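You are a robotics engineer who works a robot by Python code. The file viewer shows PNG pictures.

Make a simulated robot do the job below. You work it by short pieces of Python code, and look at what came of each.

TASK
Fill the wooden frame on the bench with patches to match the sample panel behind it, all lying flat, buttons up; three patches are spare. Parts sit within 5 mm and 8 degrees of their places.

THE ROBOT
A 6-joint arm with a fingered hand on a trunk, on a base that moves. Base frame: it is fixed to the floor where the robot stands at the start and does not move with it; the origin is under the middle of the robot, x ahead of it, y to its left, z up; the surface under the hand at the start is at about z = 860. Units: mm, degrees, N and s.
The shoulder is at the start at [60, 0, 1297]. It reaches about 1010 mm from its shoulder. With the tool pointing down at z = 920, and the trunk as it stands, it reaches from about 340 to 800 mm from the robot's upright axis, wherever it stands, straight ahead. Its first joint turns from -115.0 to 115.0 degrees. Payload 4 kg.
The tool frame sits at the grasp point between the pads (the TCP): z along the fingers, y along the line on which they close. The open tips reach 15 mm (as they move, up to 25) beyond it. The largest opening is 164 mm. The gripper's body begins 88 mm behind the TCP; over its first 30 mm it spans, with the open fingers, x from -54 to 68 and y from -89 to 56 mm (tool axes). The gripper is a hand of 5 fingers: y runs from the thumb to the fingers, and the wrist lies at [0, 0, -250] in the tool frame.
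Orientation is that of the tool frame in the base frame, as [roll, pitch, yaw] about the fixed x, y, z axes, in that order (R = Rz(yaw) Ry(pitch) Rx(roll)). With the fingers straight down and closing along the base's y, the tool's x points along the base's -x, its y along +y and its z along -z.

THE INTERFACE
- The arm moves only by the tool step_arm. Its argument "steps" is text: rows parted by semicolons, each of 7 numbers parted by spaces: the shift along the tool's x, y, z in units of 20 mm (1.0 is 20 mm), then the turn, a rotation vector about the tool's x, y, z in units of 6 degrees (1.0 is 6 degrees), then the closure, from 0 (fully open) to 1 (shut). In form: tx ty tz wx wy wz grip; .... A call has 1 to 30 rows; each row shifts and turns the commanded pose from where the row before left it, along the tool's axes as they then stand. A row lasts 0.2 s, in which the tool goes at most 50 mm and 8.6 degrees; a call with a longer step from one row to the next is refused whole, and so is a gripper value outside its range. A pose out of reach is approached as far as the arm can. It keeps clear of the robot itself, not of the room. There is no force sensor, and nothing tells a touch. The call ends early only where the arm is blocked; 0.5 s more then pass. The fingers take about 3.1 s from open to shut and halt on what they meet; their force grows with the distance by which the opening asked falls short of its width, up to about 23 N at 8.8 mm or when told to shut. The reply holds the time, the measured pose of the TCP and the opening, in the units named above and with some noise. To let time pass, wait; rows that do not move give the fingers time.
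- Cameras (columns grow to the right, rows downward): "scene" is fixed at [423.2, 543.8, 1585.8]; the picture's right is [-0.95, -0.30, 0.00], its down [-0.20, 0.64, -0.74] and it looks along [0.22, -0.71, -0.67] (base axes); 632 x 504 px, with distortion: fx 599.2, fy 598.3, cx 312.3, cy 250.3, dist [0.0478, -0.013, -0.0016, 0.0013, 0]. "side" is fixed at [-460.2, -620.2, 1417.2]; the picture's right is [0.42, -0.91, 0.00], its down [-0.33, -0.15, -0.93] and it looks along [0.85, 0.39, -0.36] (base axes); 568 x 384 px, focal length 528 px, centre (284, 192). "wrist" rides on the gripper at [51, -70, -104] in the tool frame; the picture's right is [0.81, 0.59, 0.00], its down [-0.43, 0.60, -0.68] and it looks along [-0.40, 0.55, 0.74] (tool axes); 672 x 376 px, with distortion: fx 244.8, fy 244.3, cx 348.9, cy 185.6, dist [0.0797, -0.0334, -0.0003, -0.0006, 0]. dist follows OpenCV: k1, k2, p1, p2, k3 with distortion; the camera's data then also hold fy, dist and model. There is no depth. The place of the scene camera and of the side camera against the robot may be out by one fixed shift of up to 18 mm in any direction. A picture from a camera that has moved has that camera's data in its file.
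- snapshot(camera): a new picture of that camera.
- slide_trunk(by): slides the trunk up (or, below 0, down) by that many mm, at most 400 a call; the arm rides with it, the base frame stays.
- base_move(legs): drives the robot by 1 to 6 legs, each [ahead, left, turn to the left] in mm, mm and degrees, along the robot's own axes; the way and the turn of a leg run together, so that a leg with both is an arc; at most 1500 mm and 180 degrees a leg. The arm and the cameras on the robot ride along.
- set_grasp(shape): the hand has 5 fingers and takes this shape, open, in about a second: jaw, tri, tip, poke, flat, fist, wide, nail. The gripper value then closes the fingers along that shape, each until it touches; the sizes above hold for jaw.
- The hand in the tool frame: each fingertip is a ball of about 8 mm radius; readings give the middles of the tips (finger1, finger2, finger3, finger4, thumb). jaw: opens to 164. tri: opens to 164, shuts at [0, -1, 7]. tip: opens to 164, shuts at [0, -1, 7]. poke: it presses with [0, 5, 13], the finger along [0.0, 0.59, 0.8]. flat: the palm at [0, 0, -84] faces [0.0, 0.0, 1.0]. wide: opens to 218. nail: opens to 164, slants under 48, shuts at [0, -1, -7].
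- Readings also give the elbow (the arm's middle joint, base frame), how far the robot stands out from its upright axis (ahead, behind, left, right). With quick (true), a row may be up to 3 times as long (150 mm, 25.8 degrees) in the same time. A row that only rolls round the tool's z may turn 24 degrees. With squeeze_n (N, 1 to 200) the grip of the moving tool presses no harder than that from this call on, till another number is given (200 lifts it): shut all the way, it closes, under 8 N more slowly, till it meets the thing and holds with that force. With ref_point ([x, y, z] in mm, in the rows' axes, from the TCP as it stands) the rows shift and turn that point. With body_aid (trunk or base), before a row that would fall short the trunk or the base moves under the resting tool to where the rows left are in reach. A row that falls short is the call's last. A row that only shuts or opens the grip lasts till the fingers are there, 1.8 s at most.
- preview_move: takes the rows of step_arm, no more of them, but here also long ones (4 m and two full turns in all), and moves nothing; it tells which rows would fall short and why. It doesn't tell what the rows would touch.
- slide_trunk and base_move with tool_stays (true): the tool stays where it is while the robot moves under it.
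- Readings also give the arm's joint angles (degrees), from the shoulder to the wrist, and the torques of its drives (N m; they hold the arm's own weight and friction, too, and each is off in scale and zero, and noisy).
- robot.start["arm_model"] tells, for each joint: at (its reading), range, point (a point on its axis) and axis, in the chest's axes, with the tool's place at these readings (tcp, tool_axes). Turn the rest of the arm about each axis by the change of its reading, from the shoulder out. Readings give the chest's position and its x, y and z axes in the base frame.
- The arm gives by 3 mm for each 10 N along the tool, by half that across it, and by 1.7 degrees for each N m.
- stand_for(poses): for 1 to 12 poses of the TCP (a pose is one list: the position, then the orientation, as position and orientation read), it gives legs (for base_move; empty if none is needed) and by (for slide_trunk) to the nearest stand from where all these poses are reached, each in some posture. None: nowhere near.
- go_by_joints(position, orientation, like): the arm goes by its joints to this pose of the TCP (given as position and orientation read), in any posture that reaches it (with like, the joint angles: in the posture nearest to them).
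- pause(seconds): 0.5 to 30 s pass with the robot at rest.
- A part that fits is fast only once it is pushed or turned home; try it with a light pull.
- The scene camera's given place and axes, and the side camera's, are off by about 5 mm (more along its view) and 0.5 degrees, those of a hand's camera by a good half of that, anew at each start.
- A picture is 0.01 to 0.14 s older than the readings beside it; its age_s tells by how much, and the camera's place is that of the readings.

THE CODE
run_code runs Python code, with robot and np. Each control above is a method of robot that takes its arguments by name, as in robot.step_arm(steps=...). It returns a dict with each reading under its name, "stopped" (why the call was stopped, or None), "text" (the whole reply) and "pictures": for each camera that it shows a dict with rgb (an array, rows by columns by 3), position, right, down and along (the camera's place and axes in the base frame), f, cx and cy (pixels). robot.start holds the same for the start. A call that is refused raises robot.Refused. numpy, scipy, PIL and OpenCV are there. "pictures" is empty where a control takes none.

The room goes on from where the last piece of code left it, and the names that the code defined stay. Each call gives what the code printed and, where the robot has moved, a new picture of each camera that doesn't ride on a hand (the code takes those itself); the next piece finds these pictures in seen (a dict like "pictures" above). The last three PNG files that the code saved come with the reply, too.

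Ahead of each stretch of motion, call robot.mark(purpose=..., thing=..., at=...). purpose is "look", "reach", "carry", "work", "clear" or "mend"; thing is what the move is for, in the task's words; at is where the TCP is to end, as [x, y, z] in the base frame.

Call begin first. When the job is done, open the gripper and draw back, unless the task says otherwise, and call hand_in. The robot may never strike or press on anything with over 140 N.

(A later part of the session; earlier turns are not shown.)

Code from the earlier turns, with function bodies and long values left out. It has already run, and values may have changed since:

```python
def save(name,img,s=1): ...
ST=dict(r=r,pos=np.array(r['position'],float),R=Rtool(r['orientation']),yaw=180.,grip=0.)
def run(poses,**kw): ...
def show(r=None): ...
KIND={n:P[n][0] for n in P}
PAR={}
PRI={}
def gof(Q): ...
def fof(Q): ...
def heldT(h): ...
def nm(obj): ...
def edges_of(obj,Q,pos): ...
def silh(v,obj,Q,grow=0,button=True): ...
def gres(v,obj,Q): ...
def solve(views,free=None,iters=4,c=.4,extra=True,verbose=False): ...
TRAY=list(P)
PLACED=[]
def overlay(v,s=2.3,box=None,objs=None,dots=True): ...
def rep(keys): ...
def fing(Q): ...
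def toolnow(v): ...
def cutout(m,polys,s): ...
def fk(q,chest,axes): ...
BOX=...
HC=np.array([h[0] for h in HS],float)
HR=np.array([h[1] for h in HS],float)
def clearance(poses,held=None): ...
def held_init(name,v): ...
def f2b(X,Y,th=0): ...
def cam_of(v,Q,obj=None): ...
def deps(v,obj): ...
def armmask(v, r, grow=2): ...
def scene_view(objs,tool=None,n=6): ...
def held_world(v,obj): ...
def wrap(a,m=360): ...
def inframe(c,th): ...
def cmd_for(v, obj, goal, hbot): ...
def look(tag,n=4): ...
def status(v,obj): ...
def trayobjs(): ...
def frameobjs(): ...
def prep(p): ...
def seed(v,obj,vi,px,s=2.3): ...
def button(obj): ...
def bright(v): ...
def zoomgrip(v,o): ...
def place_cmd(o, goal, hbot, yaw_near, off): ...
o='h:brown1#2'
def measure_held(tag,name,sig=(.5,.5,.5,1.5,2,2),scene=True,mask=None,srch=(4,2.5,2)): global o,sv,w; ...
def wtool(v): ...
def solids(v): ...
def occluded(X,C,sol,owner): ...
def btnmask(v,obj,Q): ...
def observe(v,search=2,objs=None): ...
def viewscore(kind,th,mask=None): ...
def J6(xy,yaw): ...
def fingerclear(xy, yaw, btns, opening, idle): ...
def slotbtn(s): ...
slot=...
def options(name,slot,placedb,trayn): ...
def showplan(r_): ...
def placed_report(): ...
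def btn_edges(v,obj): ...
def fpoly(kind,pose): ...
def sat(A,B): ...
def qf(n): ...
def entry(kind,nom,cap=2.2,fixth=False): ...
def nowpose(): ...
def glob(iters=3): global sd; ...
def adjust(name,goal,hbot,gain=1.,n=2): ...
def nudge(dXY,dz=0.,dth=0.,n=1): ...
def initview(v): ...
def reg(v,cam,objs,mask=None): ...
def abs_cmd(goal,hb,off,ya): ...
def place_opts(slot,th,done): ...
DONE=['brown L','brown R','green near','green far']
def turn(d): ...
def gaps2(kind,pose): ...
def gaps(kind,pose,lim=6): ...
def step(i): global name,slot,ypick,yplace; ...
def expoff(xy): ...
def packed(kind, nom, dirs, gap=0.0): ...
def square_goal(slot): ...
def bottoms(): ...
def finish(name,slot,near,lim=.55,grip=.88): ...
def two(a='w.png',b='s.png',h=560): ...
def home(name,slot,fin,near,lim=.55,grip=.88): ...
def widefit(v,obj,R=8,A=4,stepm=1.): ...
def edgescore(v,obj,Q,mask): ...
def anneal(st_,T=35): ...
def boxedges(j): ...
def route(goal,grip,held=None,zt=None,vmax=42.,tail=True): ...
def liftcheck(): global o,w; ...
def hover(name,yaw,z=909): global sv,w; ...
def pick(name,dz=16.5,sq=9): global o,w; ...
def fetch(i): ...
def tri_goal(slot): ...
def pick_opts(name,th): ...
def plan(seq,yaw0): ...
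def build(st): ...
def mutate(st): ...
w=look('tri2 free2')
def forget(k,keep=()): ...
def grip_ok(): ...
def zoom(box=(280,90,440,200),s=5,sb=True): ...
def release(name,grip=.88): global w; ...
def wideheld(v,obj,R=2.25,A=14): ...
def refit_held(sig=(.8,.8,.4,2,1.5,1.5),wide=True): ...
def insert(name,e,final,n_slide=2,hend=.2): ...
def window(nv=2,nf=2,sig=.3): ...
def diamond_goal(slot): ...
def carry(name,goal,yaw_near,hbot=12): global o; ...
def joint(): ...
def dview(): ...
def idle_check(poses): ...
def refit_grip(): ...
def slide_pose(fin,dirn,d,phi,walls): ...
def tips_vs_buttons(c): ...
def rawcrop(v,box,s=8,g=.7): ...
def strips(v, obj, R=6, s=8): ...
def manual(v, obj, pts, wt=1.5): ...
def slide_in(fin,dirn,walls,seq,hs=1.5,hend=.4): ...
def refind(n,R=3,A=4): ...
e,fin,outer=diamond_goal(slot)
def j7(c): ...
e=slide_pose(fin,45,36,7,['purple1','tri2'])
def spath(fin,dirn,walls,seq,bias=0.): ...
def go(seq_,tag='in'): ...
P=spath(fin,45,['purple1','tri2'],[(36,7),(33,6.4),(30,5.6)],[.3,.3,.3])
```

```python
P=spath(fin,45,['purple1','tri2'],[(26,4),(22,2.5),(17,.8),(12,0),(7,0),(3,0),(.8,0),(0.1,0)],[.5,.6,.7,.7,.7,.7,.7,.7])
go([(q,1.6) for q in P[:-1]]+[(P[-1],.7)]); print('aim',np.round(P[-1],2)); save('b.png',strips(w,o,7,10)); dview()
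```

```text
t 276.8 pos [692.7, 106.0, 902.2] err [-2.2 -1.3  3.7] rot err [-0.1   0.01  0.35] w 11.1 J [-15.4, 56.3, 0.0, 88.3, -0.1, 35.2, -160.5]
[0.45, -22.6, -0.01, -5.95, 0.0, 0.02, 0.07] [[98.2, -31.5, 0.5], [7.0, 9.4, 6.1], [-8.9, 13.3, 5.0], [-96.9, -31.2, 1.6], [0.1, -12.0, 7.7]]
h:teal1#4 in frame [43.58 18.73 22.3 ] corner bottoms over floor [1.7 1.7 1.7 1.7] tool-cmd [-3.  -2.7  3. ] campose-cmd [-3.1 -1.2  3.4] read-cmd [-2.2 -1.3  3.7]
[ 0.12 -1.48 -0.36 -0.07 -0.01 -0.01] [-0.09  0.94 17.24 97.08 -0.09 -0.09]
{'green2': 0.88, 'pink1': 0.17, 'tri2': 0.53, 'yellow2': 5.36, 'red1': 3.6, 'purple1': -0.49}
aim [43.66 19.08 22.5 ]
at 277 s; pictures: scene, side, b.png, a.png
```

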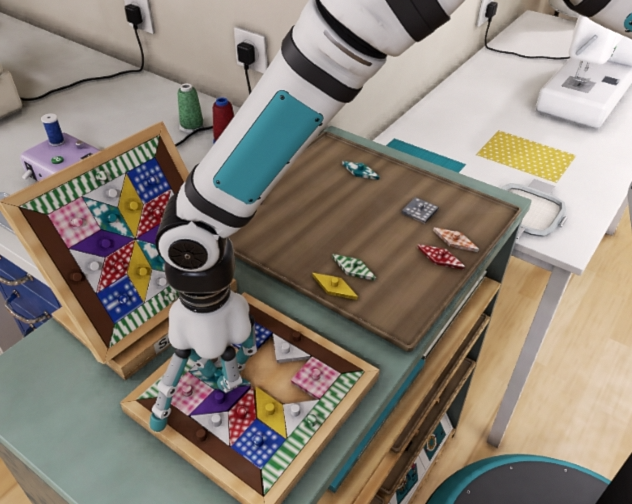

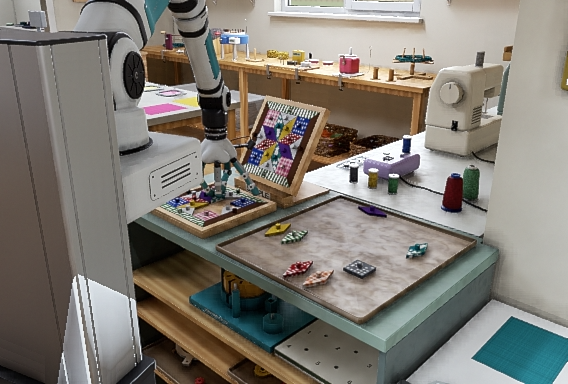

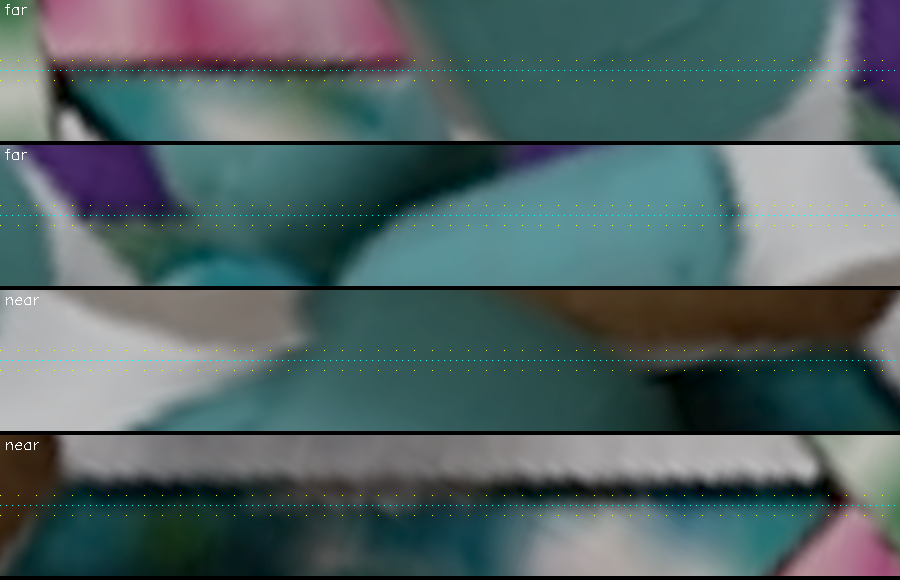

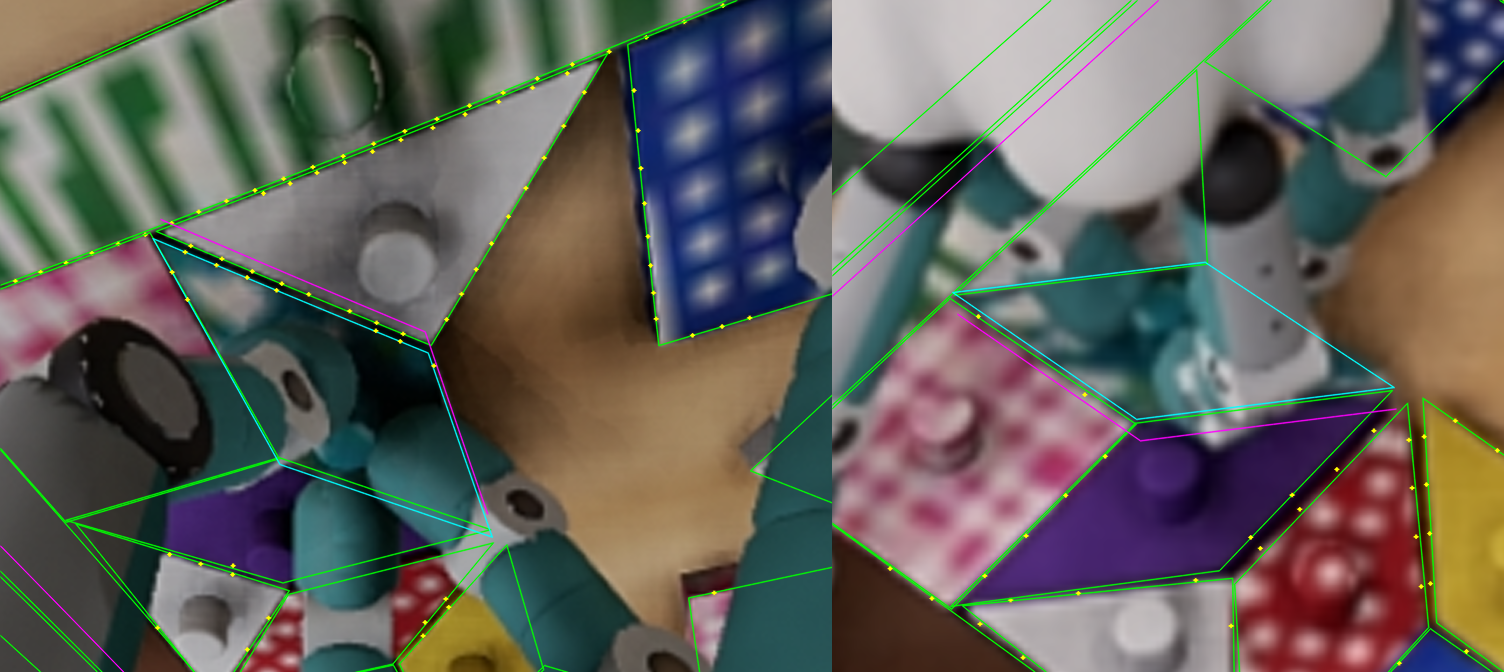

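```python
nudge((0,0),-1.3)
release(name); DONE.append(slot); window(); print(gaps('D',qf(name)))
for n in ('purple1','tri3'): PRI['q:'+n]=(PAR['q:'+n].copy(),np.array([1,1,1.])); forget('q:'+n,keep=(w,))
ok=fetch(7); print(ok)
if name not in TRAY: refit_grip(); save('a.png',overlay(w,5,(260,40,460,240))); save('b.png',strips(w,o,7,10))
for n in PLACED[8:]: print(n,np.round(qf(n),2))
```

```text
[0.16, -21.98, -0.16, -5.62, 0.03, -0.24, 0.17]
open 18.3 [17.2 14.8 17.5] [0.47, -22.45, -0.24, -5.98, -0.08, -0.22, 0.12]
teal1 lies at [43.28 19.13 22.49]
{'green2': 1.24, 'pink1': -0.21, 'tri2': 1.16, 'yellow2': 5.36, 'red1': 3.36, 'purple1': -0.84, 'teal1': -34.81}
yellow1 yellow 337 240.4 218.2
route rows 10 clear 30.9 pull (0, 0.5)
t 281.6 pos [588.7, -123.5, 908.4] err [-4.  -0.4  1.8] rot err [-0.03  0.36  0.1 ] w 29.9 J [9.3, 44.8, 0.0, 113.1, 0.1, 22.3, -159.8]
wide [8.2 0.  0.  0. ] [ 8. -1.  0.  0.]
patch moved by fit [0.05 0.06 0.1 ] n 24 tool-cmd [-4.4 -2.4  1.9]
last placed teal1 [43.28 19.16 22.47]
t 285.3 pos [591.6, -121.2, 890.5] err [-3.  -1.   3.2] rot err [-0.08  0.27  0.1 ] w 8.0 J [8.8, 47.6, 0.0, 111.7, 0.1, 20.8, -159.3]
[0.34, -19.34, 0.06, -4.01, -0.05, -0.12, 0.11] [[92.0, -29.9, 3.8], [7.9, 10.8, 6.6], [-7.4, 9.0, 5.8], [-93.0, -30.2, 2.5], [0.6, -10.2, 6.2]]
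tool-cmd [-3.7 -1.3  3. ] held [ 1.33 -0.24 17.72 99.88  0.    0.  ]
held fit [  1.2    1.13  17.67 101.56   0.03  -0.01]
True
held refit [  1.48   1.57  17.69 101.99   0.03  -0.03]
tri2 [74.39  0.62 89.95]
tri3 [ -0.    73.8  178.02]
tri4 [-74.43  -0.   -89.72]
tri1 [  0.28 -74.2    0.08]
yellow2 [-45.16  17.95 -24.26]
red1 [-19.42  43.95 112.54]
purple1 [19.24 43.69 67.62]
teal1 [43.28 19.16 22.47]
at 285 s; pictures: scene, side, g.png, a.png, b.png
```

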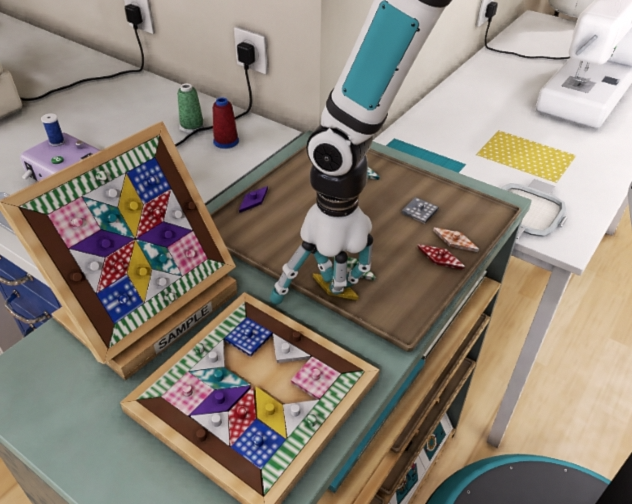

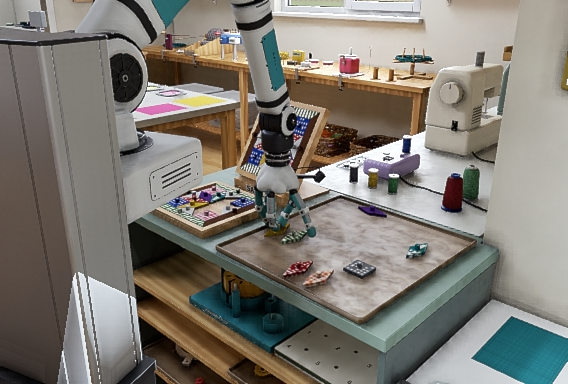

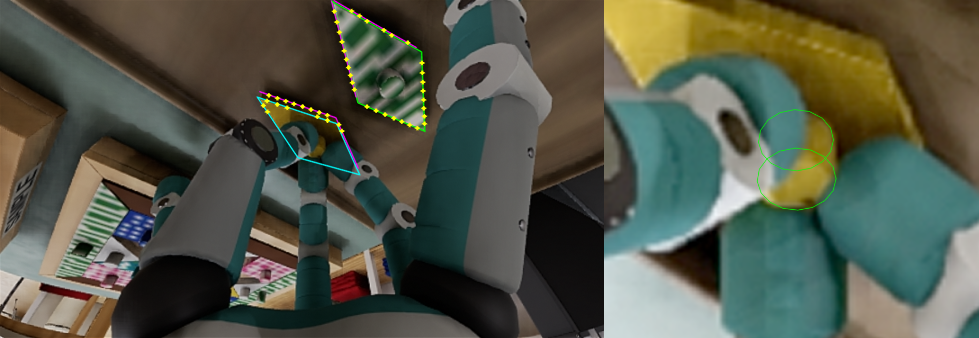

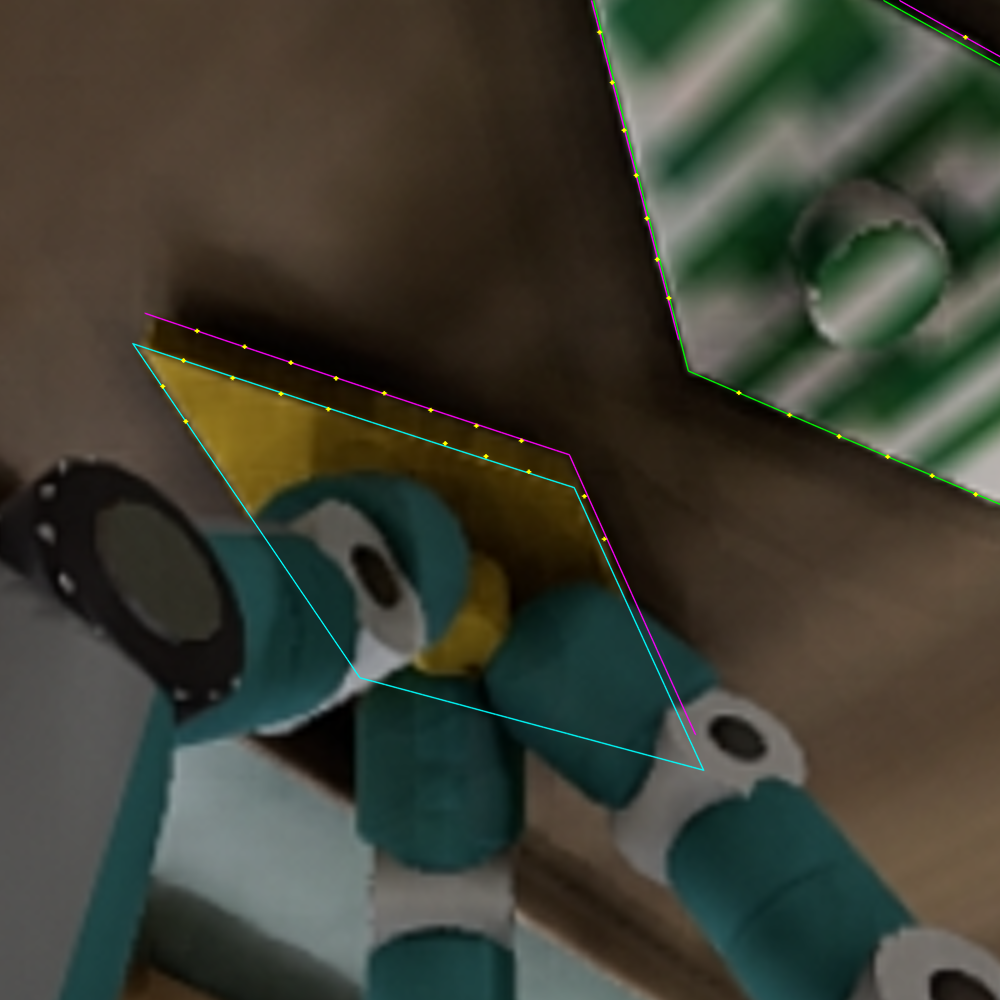

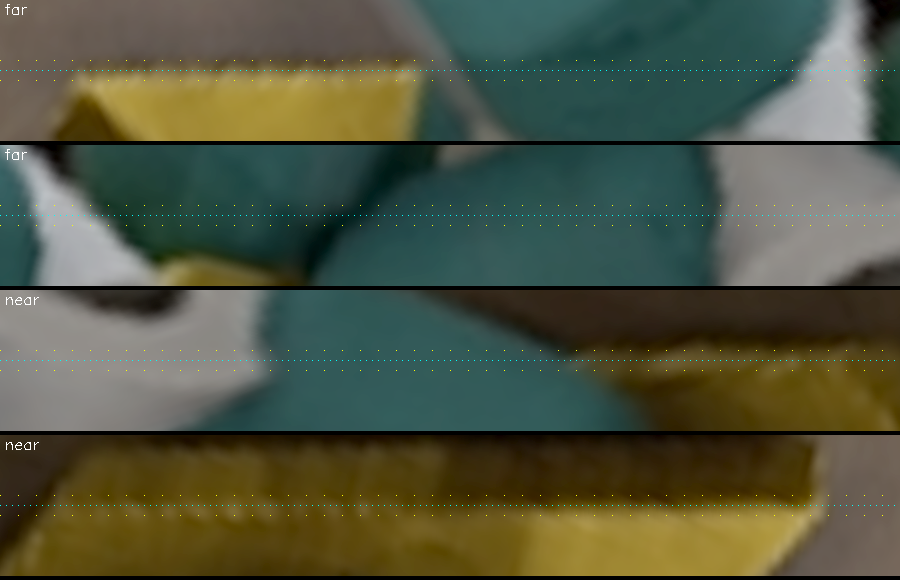

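```python
e,fin,outer=diamond_goal(slot)
def ypose(d,ytop,phi):
    # top edge passes (0,ytop) with slope phi; rear tip at X=-d
    O=np.array([-d,ytop-d*np.tan(np.radians(phi))]); a=-22.5+phi
    return np.r_[O+45.45*np.array([np.cos(np.radians(a)),np.sin(np.radians(a))]),a+360]
for yp in (yplace,yplace-180):
  for d,yt,phi in ((38,-2.4,3.5),(38,2.,0),(30,0,0),(20,0,0),(10,0,0),(-2.3,0,0)):
    q=ypose(d,yt,phi); c=place_cmd(o,q,1.5,yp,expoff(f2b(*q))+[0,0,.7])
    print(d,np.round(q,1),gaps('D',q,5),np.round(c,1),round(j7(c)),tips_vs_buttons(c),clearance([c],('D',PAR[o]))[0])
```

```text
entry [ 41.39 -17.69 337.65] {'green2': 2.97, 'blue1': 1.8, 'tri2': 2.25, 'yellow2': 2.43, 'red1': 2.35, 'purple1': 2.03, 'teal1': 2.02}
final [ 44.64 -17.58 337.5 ] {'green2': -0.24, 'blue1': 1.93, 'tri2': -0.02, 'purple1': 1.81, 'teal1': 1.93} press on ['tri2']
38 [  5.  -19.5 341. ] {'blue1': 1.89, 'yellow2': 1.88, 'red1': 4.45, 'purple1': 3.9, 'teal1': 3.48} [646.4  81.6 899.4 219.8] -116 [(8.7, 'brown1', 897.9), (12.3, 'pink1', 899.2)] 47.3
38 [  4.  -15.4 337.5] {'blue1': 4.11, 'yellow2': -2.75, 'red1': -0.06, 'purple1': -0.37, 'teal1': -0.24} [646.9  85.7 899.4 216.3] -112 [(10.8, 'brown1', 897.9), (14.8, 'pink1', 899.2)] 43.7
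30 [ 12.  -17.4 337.5] {'blue1': 2.11, 'yellow2': -0.75, 'red1': 1.94, 'purple1': 1.63, 'teal1': 1.76} [653.8  81.2 899.4 216.3] -112 [(5.5, 'brown1', 897.9), (22.3, 'pink1', 899.2)] 35.9
20 [ 22.  -17.4 337.5] {'blue1': 2.11, 'yellow2': -0.75, 'red1': 1.94, 'purple1': 1.63, 'teal1': 1.75} [663.2  77.8 899.4 216.3] -113 [(0.7, 'brown1', 897.9), (28.4, 'green2', 899.2)] 26.3
10 [ 32.  -17.4 337.5] {'blue1': 2.11, 'yellow2': -0.75, 'red1': 1.94, 'purple1': 1.63, 'teal1': 1.75} [672.6  74.5 899.4 216.3] -113 [(1.5, 'brown1', 897.9), (30.4, 'green2', 899.2)] 17.1
-2.3 [ 44.3 -17.4 337.5] {'green2': 0.11, 'blue1': 2.11, 'tri2': 0.1, 'yellow2': 4.87, 'red1': 4.26, 'purple1': 1.63, 'teal1': 1.74} [684.3  70.4 899.4 216.3] -114 [(9.2, 'brown1', 897.9), (35.6, 'green2', 899.2)] 6.7
38 [  5.  -19.5 341. ] {'blue1': 1.89, 'yellow2': 1.88, 'red1': 4.45, 'purple1': 3.9, 'teal1': 3.48} [642.2  82.1 899.4  39.8] 65 [(11.5, 'tri3', 897.9), (12.2, 'pink2', 899.2)] 94.5
38 [  4.  -15.4 337.5] {'blue1': 4.11, 'yellow2': -2.75, 'red1': -0.06, 'purple1': -0.37, 'teal1': -0.24} [642.6  86.5 899.4  36.3] 69 [(16.4, 'tri3', 897.9), (8.0, 'pink2', 899.2)] 95.7
30 [ 12.  -17.4 337.5] {'blue1': 2.11, 'yellow2': -0.75, 'red1': 1.94, 'purple1': 1.63, 'teal1': 1.76} [649.5  81.9 899.4  36.3] 68 [(14.5, 'pink1', 897.9), (5.3, 'pink2', 899.2)] 88.0
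20 [ 22.  -17.4 337.5] {'blue1': 2.11, 'yellow2': -0.75, 'red1': 1.94, 'purple1': 1.63, 'teal1': 1.75} [659.   78.6 899.4  36.3] 67 [(6.8, 'pink1', 897.9), (4.3, 'pink2', 899.2)] 78.6
10 [ 32.  -17.4 337.5] {'blue1': 2.11, 'yellow2': -0.75, 'red1': 1.94, 'purple1': 1.63, 'teal1': 1.75} [668.4  75.3 899.4  36.3] 67 [(2.0, 'pink1', 897.9), (8.2, 'pink2', 899.2)] 69.2
-2.3 [ 44.3 -17.4 337.5] {'green2': 0.11, 'blue1': 2.11, 'tri2': 0.1, 'yellow2': 4.87, 'red1': 4.26, 'purple1': 1.63, 'teal1': 1.74} [680.   71.2 899.4  36.3] 66 [(3.4, 'pink1', 897.9), (17.0, 'pink2', 899.2)] 57.8
at 285 s; pictures: none, as the robot has not moved
```

```python
q=ypose(-2.3,0,0); c=place_cmd(o,q,.5,yplace,expoff(f2b(*q))+[0,0,.7]); off=expoff(c[:2])
for dz in (0,10,30,50): print(dz,clearance([c+[0,0,dz,0]]),clearance([c+[*off,0]+[0,0,dz,0]])[0])
print(np.round(HC,0).tolist(),HR); print([(np.round(c_),np.round(hs)) for c_,A,hs in BOX]); print(off)
```

```text
0 (6.1, 'box', 2, 'sphere', 18, array([684.,  70., 898., 216.])) 8.6
10 (13.4, 'box', 2, 'sphere', 18, array([684.,  70., 908., 216.])) 15.9
30 (16.3, 'box', 1, 'sphere', 18, array([684.,  70., 928., 216.])) 18.7
50 (26.0, 'box', 1, 'sphere', 18, array([684.,  70., 948., 216.])) 28.5
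[[0.0, 0.0, 3.0], [0.0, 0.0, -42.0], [0.0, 0.0, -105.0], [51.0, -70.0, -106.0], [40.0, -55.0, -140.0], [0.0, 0.0, -180.0], [0.0, 0.0, -250.0], [43.0, -14.0, -90.0], [57.0, -19.0, -74.0], [71.0, -23.0, -57.0], [85.0, -28.0, -41.0], [99.0, -32.0, -24.0], [113.0, -37.0, -8.0], [-43.0, -14.0, -90.0], [-57.0, -19.0, -74.0], [-71.0, -23.0, -57.0], [-85.0, -28.0, -41.0], [-99.0, -32.0, -24.0], [-113.0, -37.0, -8.0]] [24. 62. 66. 28. 28. 48. 60. 14. 14. 14. 14. 14. 14. 14. 14. 14. 14. 14. 14.]
[(array([ 858.,   -3., 1003.]), array([124., 124.,  12.])), (array([ 845.,    2., 1011.]), array([103., 103.,   6.])), (array([803.,  19., 876.]), array([124.,  24.,  18.])), (array([894., -19., 980.]), array([ 60.,  20., 100.])), (array([ 930., -480.,  910.]), array([28., 28., 50.])), (array([ 880., -690., 1100.]), array([100., 100., 400.]))]
[-2.34427385 -0.51417909  1.6       ]
at 285 s; pictures: none, as the robot has not moved
```

```python
e=ypose(38,-2.3,3.5)
carry(name,e,yplace,11.5); save('b.png',strips(w,o,7,10)); dview(); print(e)
for n in ('yellow2','teal1','blue1','tri2','tri4'): print(n,np.round(fpoly(KIND[n],qf(n)),1).tolist())
```

```text
route rows 11 clear 51.6 pull (0, 0.5)
t 288.4 pos [644.6, 80.6, 912.4] err [-1.9 -1.1  3. ] rot err [-0.22 -0.05  0.28] w 8.0 J [-14.2, 49.8, 0.0, 100.7, -0.3, 29.4, -115.6]
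[[89.0, -28.7, 5.2], [7.9, 10.8, 6.6], [-7.4, 9.0, 5.8], [-89.4, -28.8, 5.1], [0.6, -10.2, 6.2]]
h:yellow1#2 in frame [  4.46 -20.99 -19.6 ] corner bottoms over floor [11.4 10.7 10.1 10.8] tool-cmd [-3.2 -2.6  1.5] campose-cmd [-2.3 -1.4  0.8] read-cmd [-1.9 -1.1  3. ]
[-0.98 -1.26  0.71  0.03  0.04 -0.07] [  1.14   2.19  17.68 101.04   0.71   0.08]
wide [(np.float64(6.07), [0.0, -0.8, 1.0]), (np.float64(5.99), [0.0, 0.0, 0.0])]
h:yellow1#2 in frame [  4.5  -21.06 -19.68] corner bottoms over floor [11.7 10.6  9.8 10.9] tool-cmd [-3.2 -2.6  1.5] campose-cmd [-2.3 -1.4  0.8] read-cmd [-1.9 -1.1  3. ]
[  1.18   2.12  17.69 100.96   1.09   0.25] 14 {'blue1': 0.01, 'yellow2': 3.3, 'red1': 5.9, 'purple1': 5.39, 'teal1': 5.1}
h:yellow1#2 in frame [  4.58 -21.14 -19.7 ] corner bottoms over floor [11.6 10.6  9.8 10.9] tool-cmd [-3.2 -2.6  1.6] campose-cmd [-2.3 -1.4  0.8] read-cmd [-1.9 -1.1  3. ]
{'blue1': -0.1, 'yellow2': 3.4}
[  4.97381926 -19.42125219 341.        ]
yellow2 [[-3.7, -0.7], [-37.4, 35.1], [-86.6, 36.6], [-52.9, 0.8]]
teal1 [[85.3, 36.5], [36.1, 36.6], [1.2, 1.8], [50.5, 1.8]]
blue1 [[86.2, -37.2], [36.7, -36.9], [36.4, -86.4], [85.9, -86.7]]
tri2 [[86.0, 35.6], [51.0, 0.7], [86.0, -34.3]]
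tri4 [[-85.9, -35.1], [-51.1, 0.1], [-86.3, 34.9]]
at 288 s; pictures: scene, side, b.png, a.png
```

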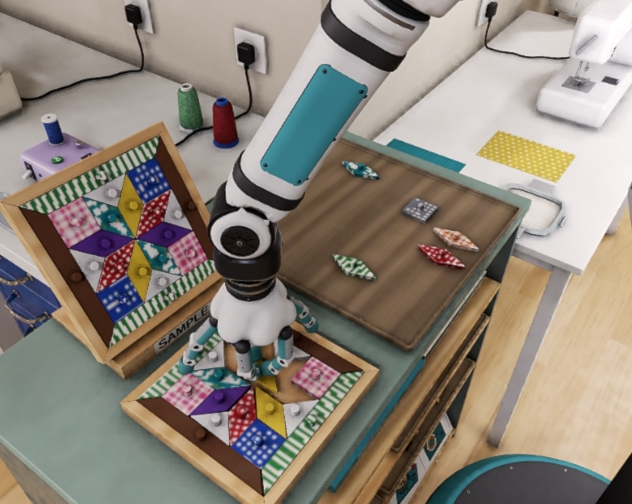

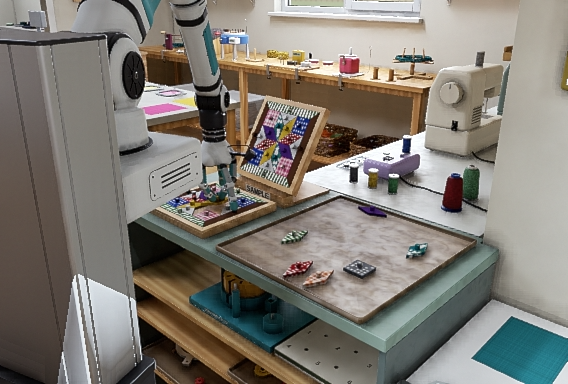

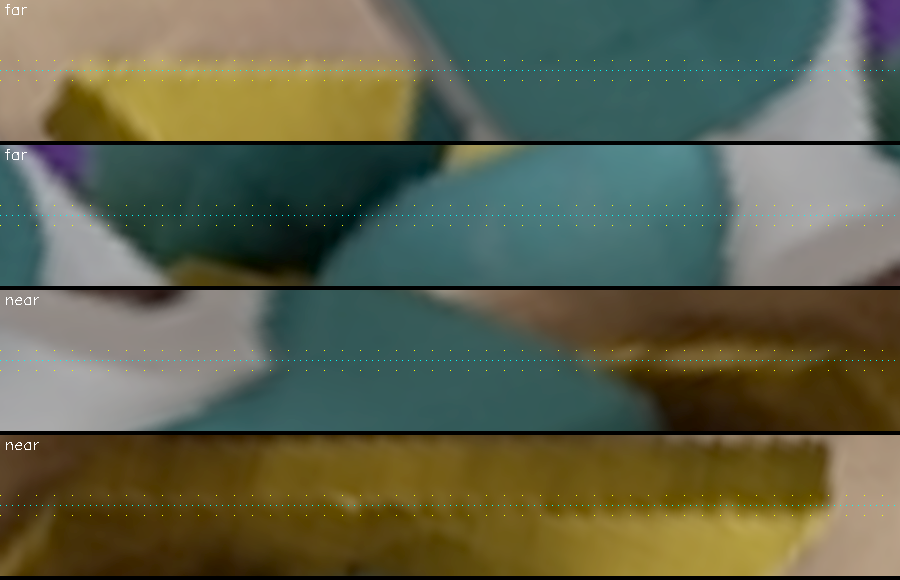

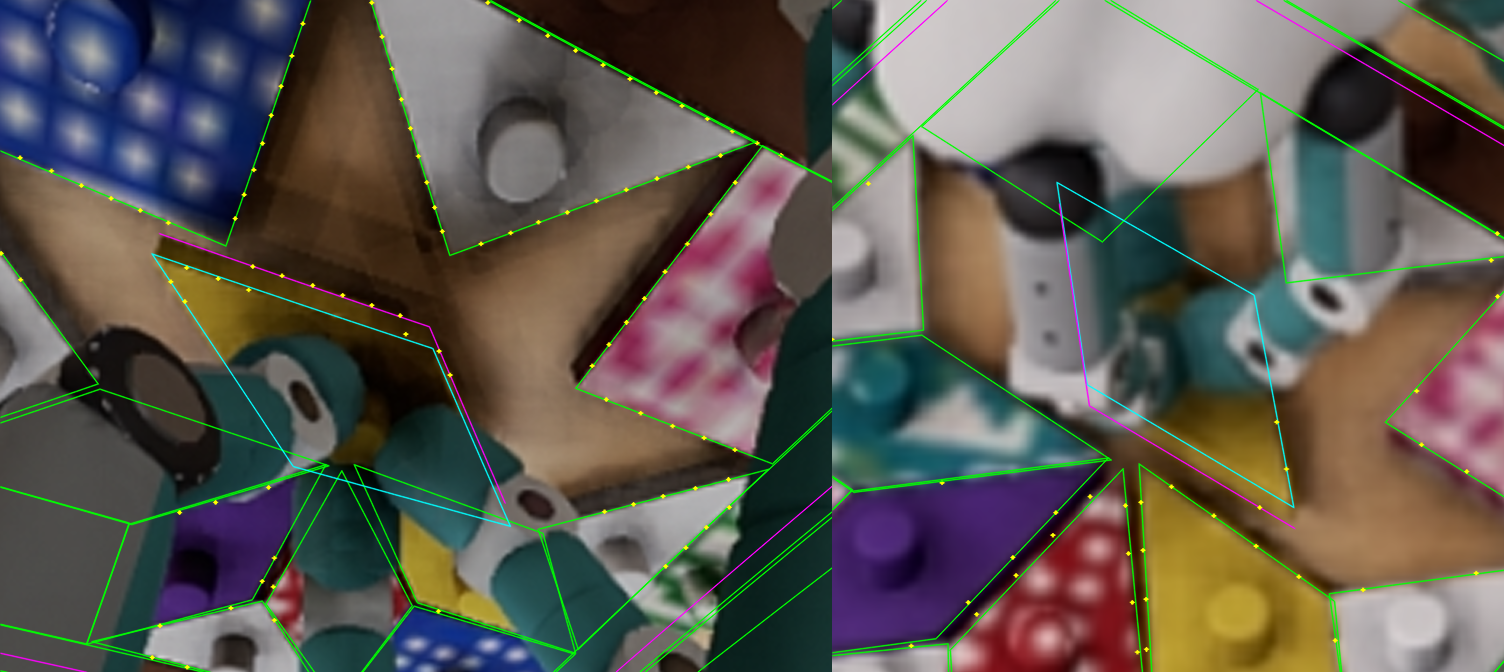

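```python
for d,yt,phi,hb in ((38,-2.3,3.5,2.2),(38,2.,0,2),(30,0,0,3),(25,0,0,3),(20,0,0,3),(15,0,0,3),(10,0,0,3),(5,0,0,2),(-2.3,0,0,.4)):
    print(d,tips_vs_buttons(cmd_for(w,o,ypose(d,yt,phi),hb)))
e=ypose(38,-2.0,3.5)
go([(e,9.8),(e,7.5),(e,4.5),(e,2.4),(ypose(38,-.3,2),2),(ypose(38,1.3,.5),2),(ypose(38,2.2,0),2)],'press'); print('aim',np.round(ypose(38,2.2,0),2))
dview()
```

```text
38 [(4.3, 'brown1', 898.0), (9.3, 'pink1', 898.1)]
38 [(7.3, 'brown1', 897.8), (11.4, 'pink1', 897.9)]
30 [(2.1, 'brown1', 898.8), (19.0, 'pink1', 898.9)]
25 [(-0.5, 'brown1', 898.8), (23.1, 'pink1', 898.9)]
20 [(-1.5, 'brown1', 898.8), (27.5, 'pink1', 898.9)]
15 [(-1.3, 'brown1', 898.8), (29.0, 'green2', 898.9)]
10 [(0.3, 'brown1', 898.8), (29.8, 'green2', 898.9)]
5 [(2.9, 'brown1', 897.8), (31.1, 'green2', 897.9)]
-2.3 [(8.6, 'brown1', 896.2), (33.9, 'green2', 896.3)]
t 290.1 pos [645.1, 86.3, 902.5] err [-2.7 -1.1  1.8] rot err [ 0.26  0.32 -0.22] w 7.3 J [-14.7, 51.2, 0.0, 99.4, 0.4, 29.4, -112.5]
[-0.25, -20.77, 0.01, -5.43, 0.1, 0.04, 0.17] [[89.0, -28.7, 5.2], [8.1, 10.7, 5.1], [-7.4, 9.0, 5.8], [-89.4, -28.8, 5.1], [0.3, -9.7, 6.5]]
h:yellow1#3 in frame [  3.42 -15.11 -22.89] corner bottoms over floor [2.5 2.3 2.2 2.4] tool-cmd [-3.3 -2.3  2. ] campose-cmd [-3.4 -1.6  2.6] read-cmd [-2.7 -1.1  1.8]
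[ 0.08 -0.76 -0.73  0.05 -0.04  0.04] [  1.57   2.13  17.8  100.94   0.42   0.12]
{'blue1': 4.14, 'yellow2': -3.06, 'red1': -0.35, 'purple1': -0.51, 'teal1': -0.51}
aim [  3.99 -15.19 337.5 ]
at 290 s; pictures: scene, side, a.png
```

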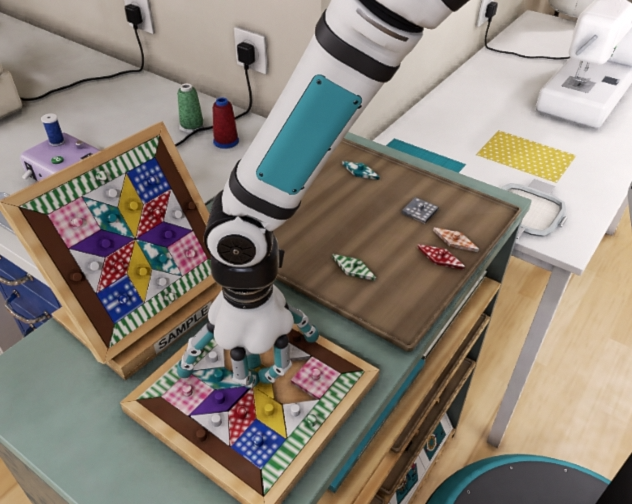

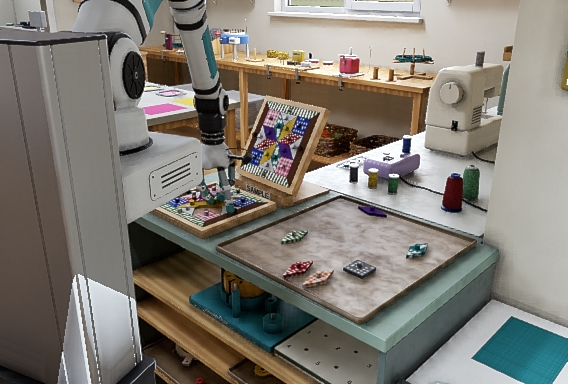

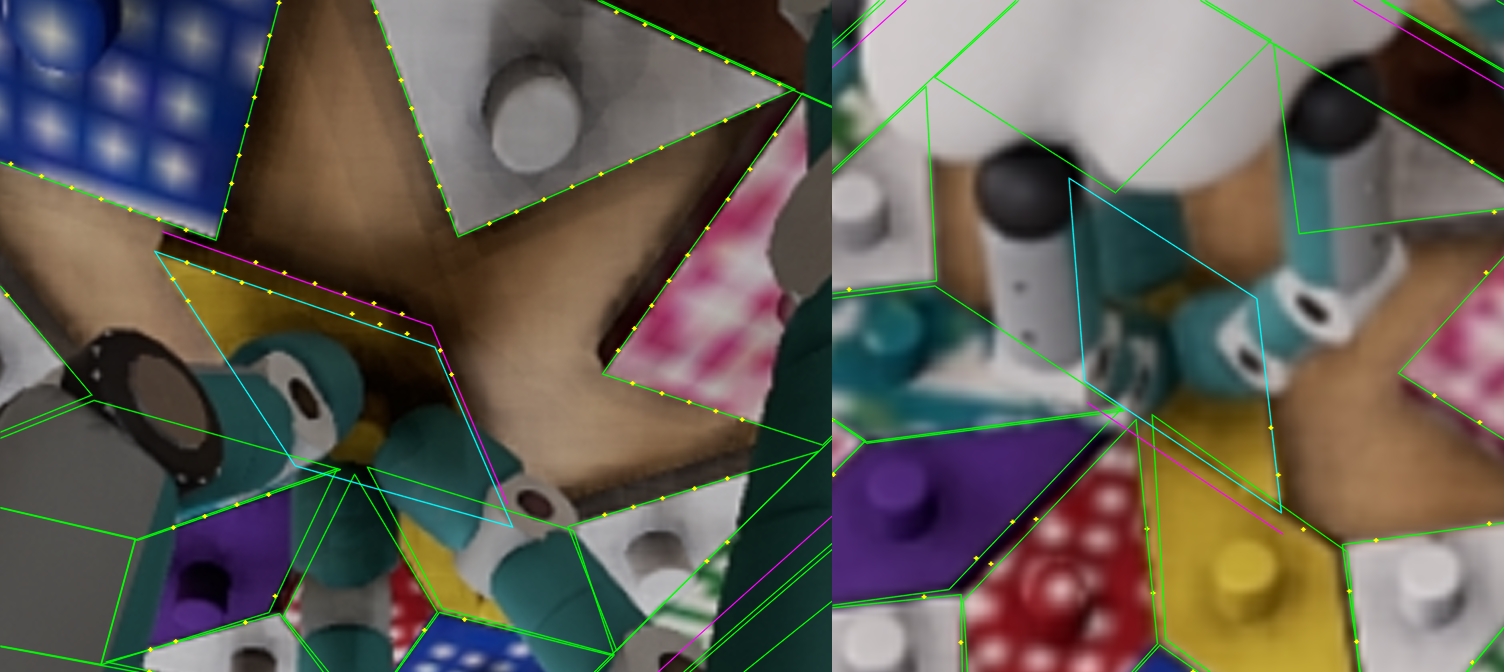

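```python
S=[(35,.9,2.8),(30,.2,4.2),(24,0,5.6),(17,0,5.8),(10,0,4.6),(4.5,0,2.6),(.5,0,1.5),(-1.8,0,1.2),(-2.7,0,.3)]
for d,yt,hb in S: print(d,tips_vs_buttons(cmd_for(w,o,ypose(d,yt,0),hb)))
forget('q:yellow2'); PAR['q:yellow2']=np.array(f2b(-44.6,19.2,-22.7)); PRI['q:yellow2']=(PAR['q:yellow2'].copy(),np.array([1,1,1.]))
go([(ypose(d,yt,0),hb) for d,yt,hb in S]); print('aim',np.round(ypose(-2.7,0,0),2))
save('b.png',strips(w,o,7,10)); dview()
```

```text
35 [(4.3, 'brown1', 898.2), (14.3, 'pink1', 898.3)]
30 [(1.9, 'brown1', 899.6), (19.0, 'pink1', 899.7)]
24 [(1.0, 'brown1', 901.0), (24.5, 'pink1', 901.1)]
17 [(1.0, 'brown1', 901.2), (29.7, 'green2', 901.3)]
10 [(1.9, 'brown1', 900.0), (30.5, 'green2', 900.1)]
4.5 [(4.4, 'brown1', 898.0), (31.8, 'green2', 898.1)]
0.5 [(7.4, 'brown1', 896.9), (33.2, 'green2', 897.0)]
-1.8 [(9.4, 'brown1', 896.6), (34.1, 'green2', 896.7)]
-2.7 [(10.0, 'brown1', 895.7), (34.5, 'green2', 895.8)]
t 292.1 pos [682.2, 72.7, 901.8] err [-3.9  1.1  3.2] rot err [ 0.2  -0.1  -0.11] w 7.9 J [-12.2, 54.4, 0.0, 92.5, 0.4, 32.7, -115.4]
[0.74, -22.27, -0.03, -5.78, -0.09, -0.36, 0.13] [[89.0, -28.7, 5.2], [7.9, 10.7, 6.6], [-7.4, 9.0, 5.8], [-89.4, -28.8, 5.1], [0.3, -9.7, 6.5]]
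h:yellow1#4 in frame [ 44.46 -16.85 -22.24] corner bottoms over floor [1.  0.9 0.6 0.7] tool-cmd [-4.  -1.6  2.5] campose-cmd [-3.8 -0.4  3.6] read-cmd [-3.9  1.1  3.2]
[-0.26 -1.1  -0.99 -0.07 -0.07  0.03] [  1.2    1.68  17.81 101.2    0.22  -0.09]
{'green2': -0.06, 'blue1': 2.6, 'tri2': -0.58, 'yellow2': 2.64, 'red1': 4.28, 'purple1': 1.44, 'teal1': 1.18}
aim [ 44.69 -17.39 337.5 ]
at 292 s; pictures: scene, side, b.png, a.png
```

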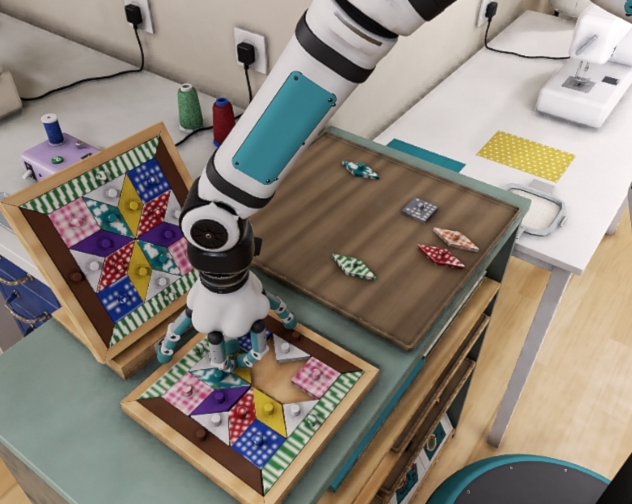

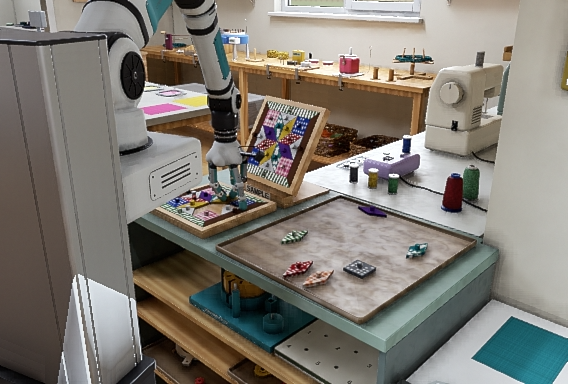

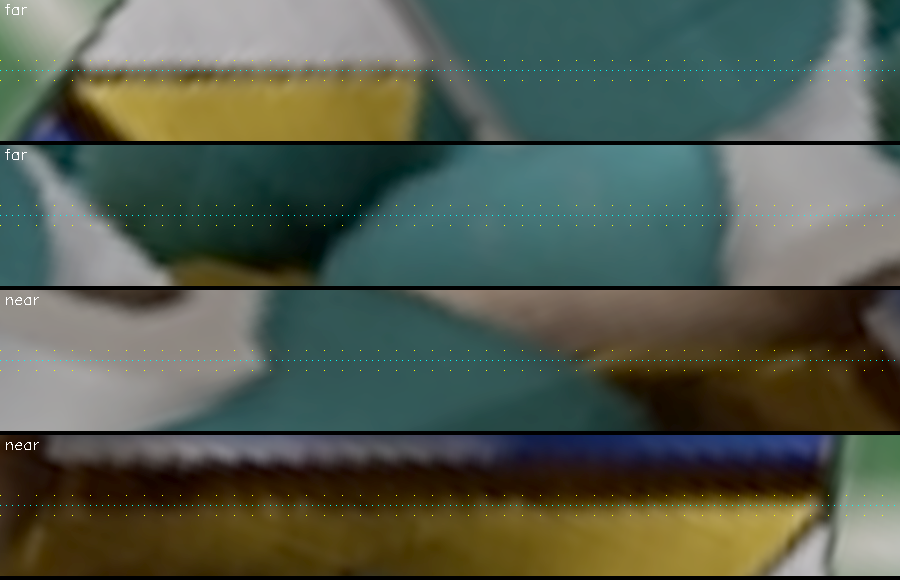

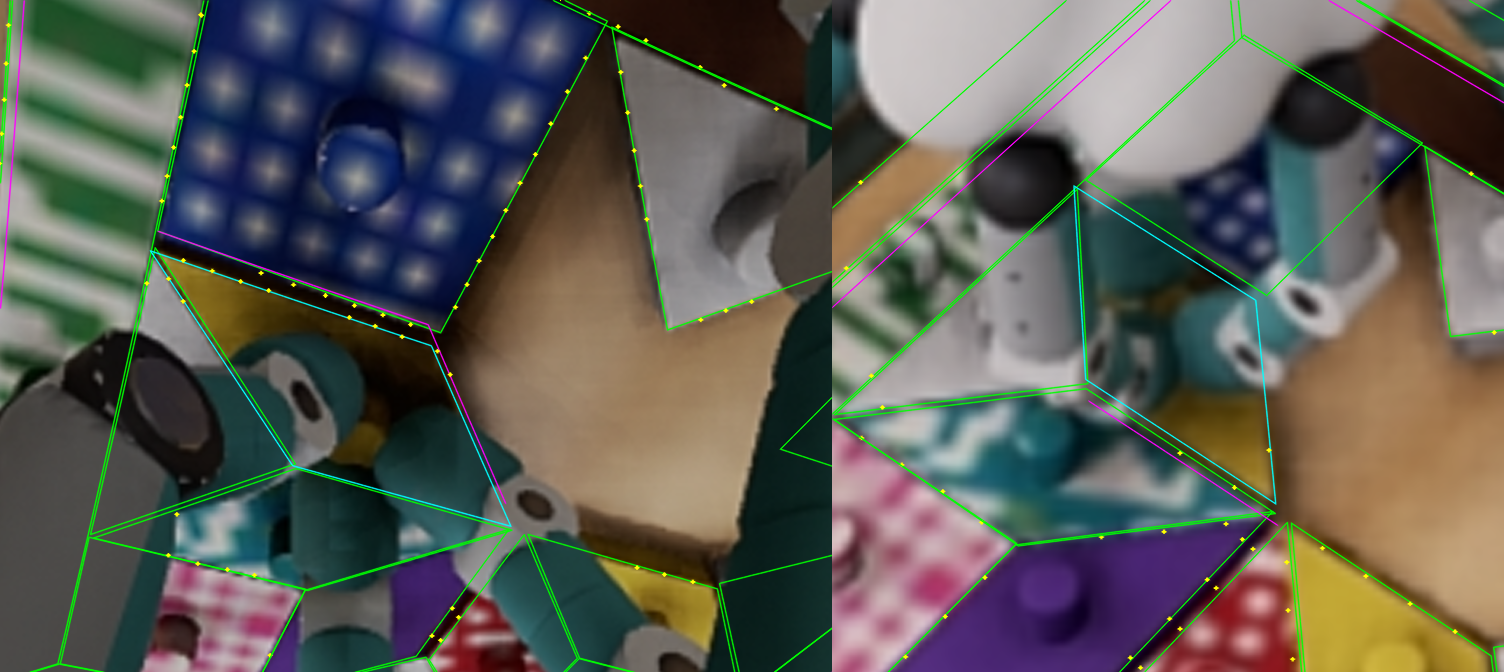

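```python
release(name); DONE.append(slot); window(); print(gaps('D',qf(name)))
for n in ('yellow2','tri2'): PRI['q:'+n]=(PAR['q:'+n].copy(),np.array([1,1,1.])); forget('q:'+n,keep=(w,))
ok=fetch(8); print(ok)
if name not in TRAY: refit_grip(); save('a.png',overlay(w,5,(260,40,460,240))); save('b.png',strips(w,o,7,10))
for n in PLACED[8:]: print(n,np.round(qf(n),2))
```

```text
open 20.9 [18.3 18.3 17.7] [0.36, -22.35, -0.06, -5.61, -0.03, -0.1, 0.11]
yellow1 lies at [ 44.46 -16.94 -22.59]
{'green2': 0.04, 'blue1': 2.56, 'tri2': -0.32, 'yellow2': 2.84, 'red1': 4.39, 'purple1': 1.26, 'teal1': 1.27, 'yellow1': -34.81}
red2 red 292 125.2 238.2
route rows 16 clear 13.6 pull (0, 0.5)
t 297.9 pos [434.5, -243.9, 908.4] err [-4.2 -0.3  1.8] rot err [ 0.25 -0.19  0.2 ] w 29.6 J [32.8, 38.3, 0.0, 131.3, 1.8, 10.4, -69.8]
wide [8.5 0.  0.  0. ] [8.1 1.  0.  0. ]
patch moved by fit [ 0.12 -0.09 -0.47] n 26 tool-cmd [-4.6 -0.9  1.4]
last placed yellow1 [ 44.45 -16.94 -22.61]
width 11.7
t 302.1 pos [437.8, -241.3, 890.1] err [-3.8  0.1  2.3] rot err [ 0.25 -0.19  0.2 ] w 12.5 J [32.2, 41.8, 0.0, 129.8, 2.1, 8.3, -69.6]
[-0.53, -15.93, -0.41, -1.29, -0.09, 0.11, 0.14] [[89.0, -29.7, 5.0], [8.2, 11.1, 3.8], [-6.0, 9.9, 7.0], [-91.5, -29.6, 3.9], [0.2, -12.2, 6.6]]
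tool-cmd [-5.  -0.8  1.1] held [  -0.28   -0.06   16.29 -146.04    0.      0.  ]
held fit [   0.59    0.42   16.28 -147.17    0.03    0.01]
True
held refit [   0.61    0.42   16.28 -147.16    0.06    0.  ]
tri2 [74.55  0.54 89.96]
tri3 [  0.06  73.79 178.06]
tri4 [-74.4   -0.06 -89.67]
tri1 [  0.22 -74.28   0.01]
yellow2 [-44.67  19.39 -22.2 ]
red1 [-19.26  44.   112.59]
purple1 [19.13 43.87 67.68]
teal1 [43.27 19.14 22.43]
yellow1 [ 44.45 -16.94 -22.61]
at 302 s; pictures: scene, side, g.png, a.png, b.png
```

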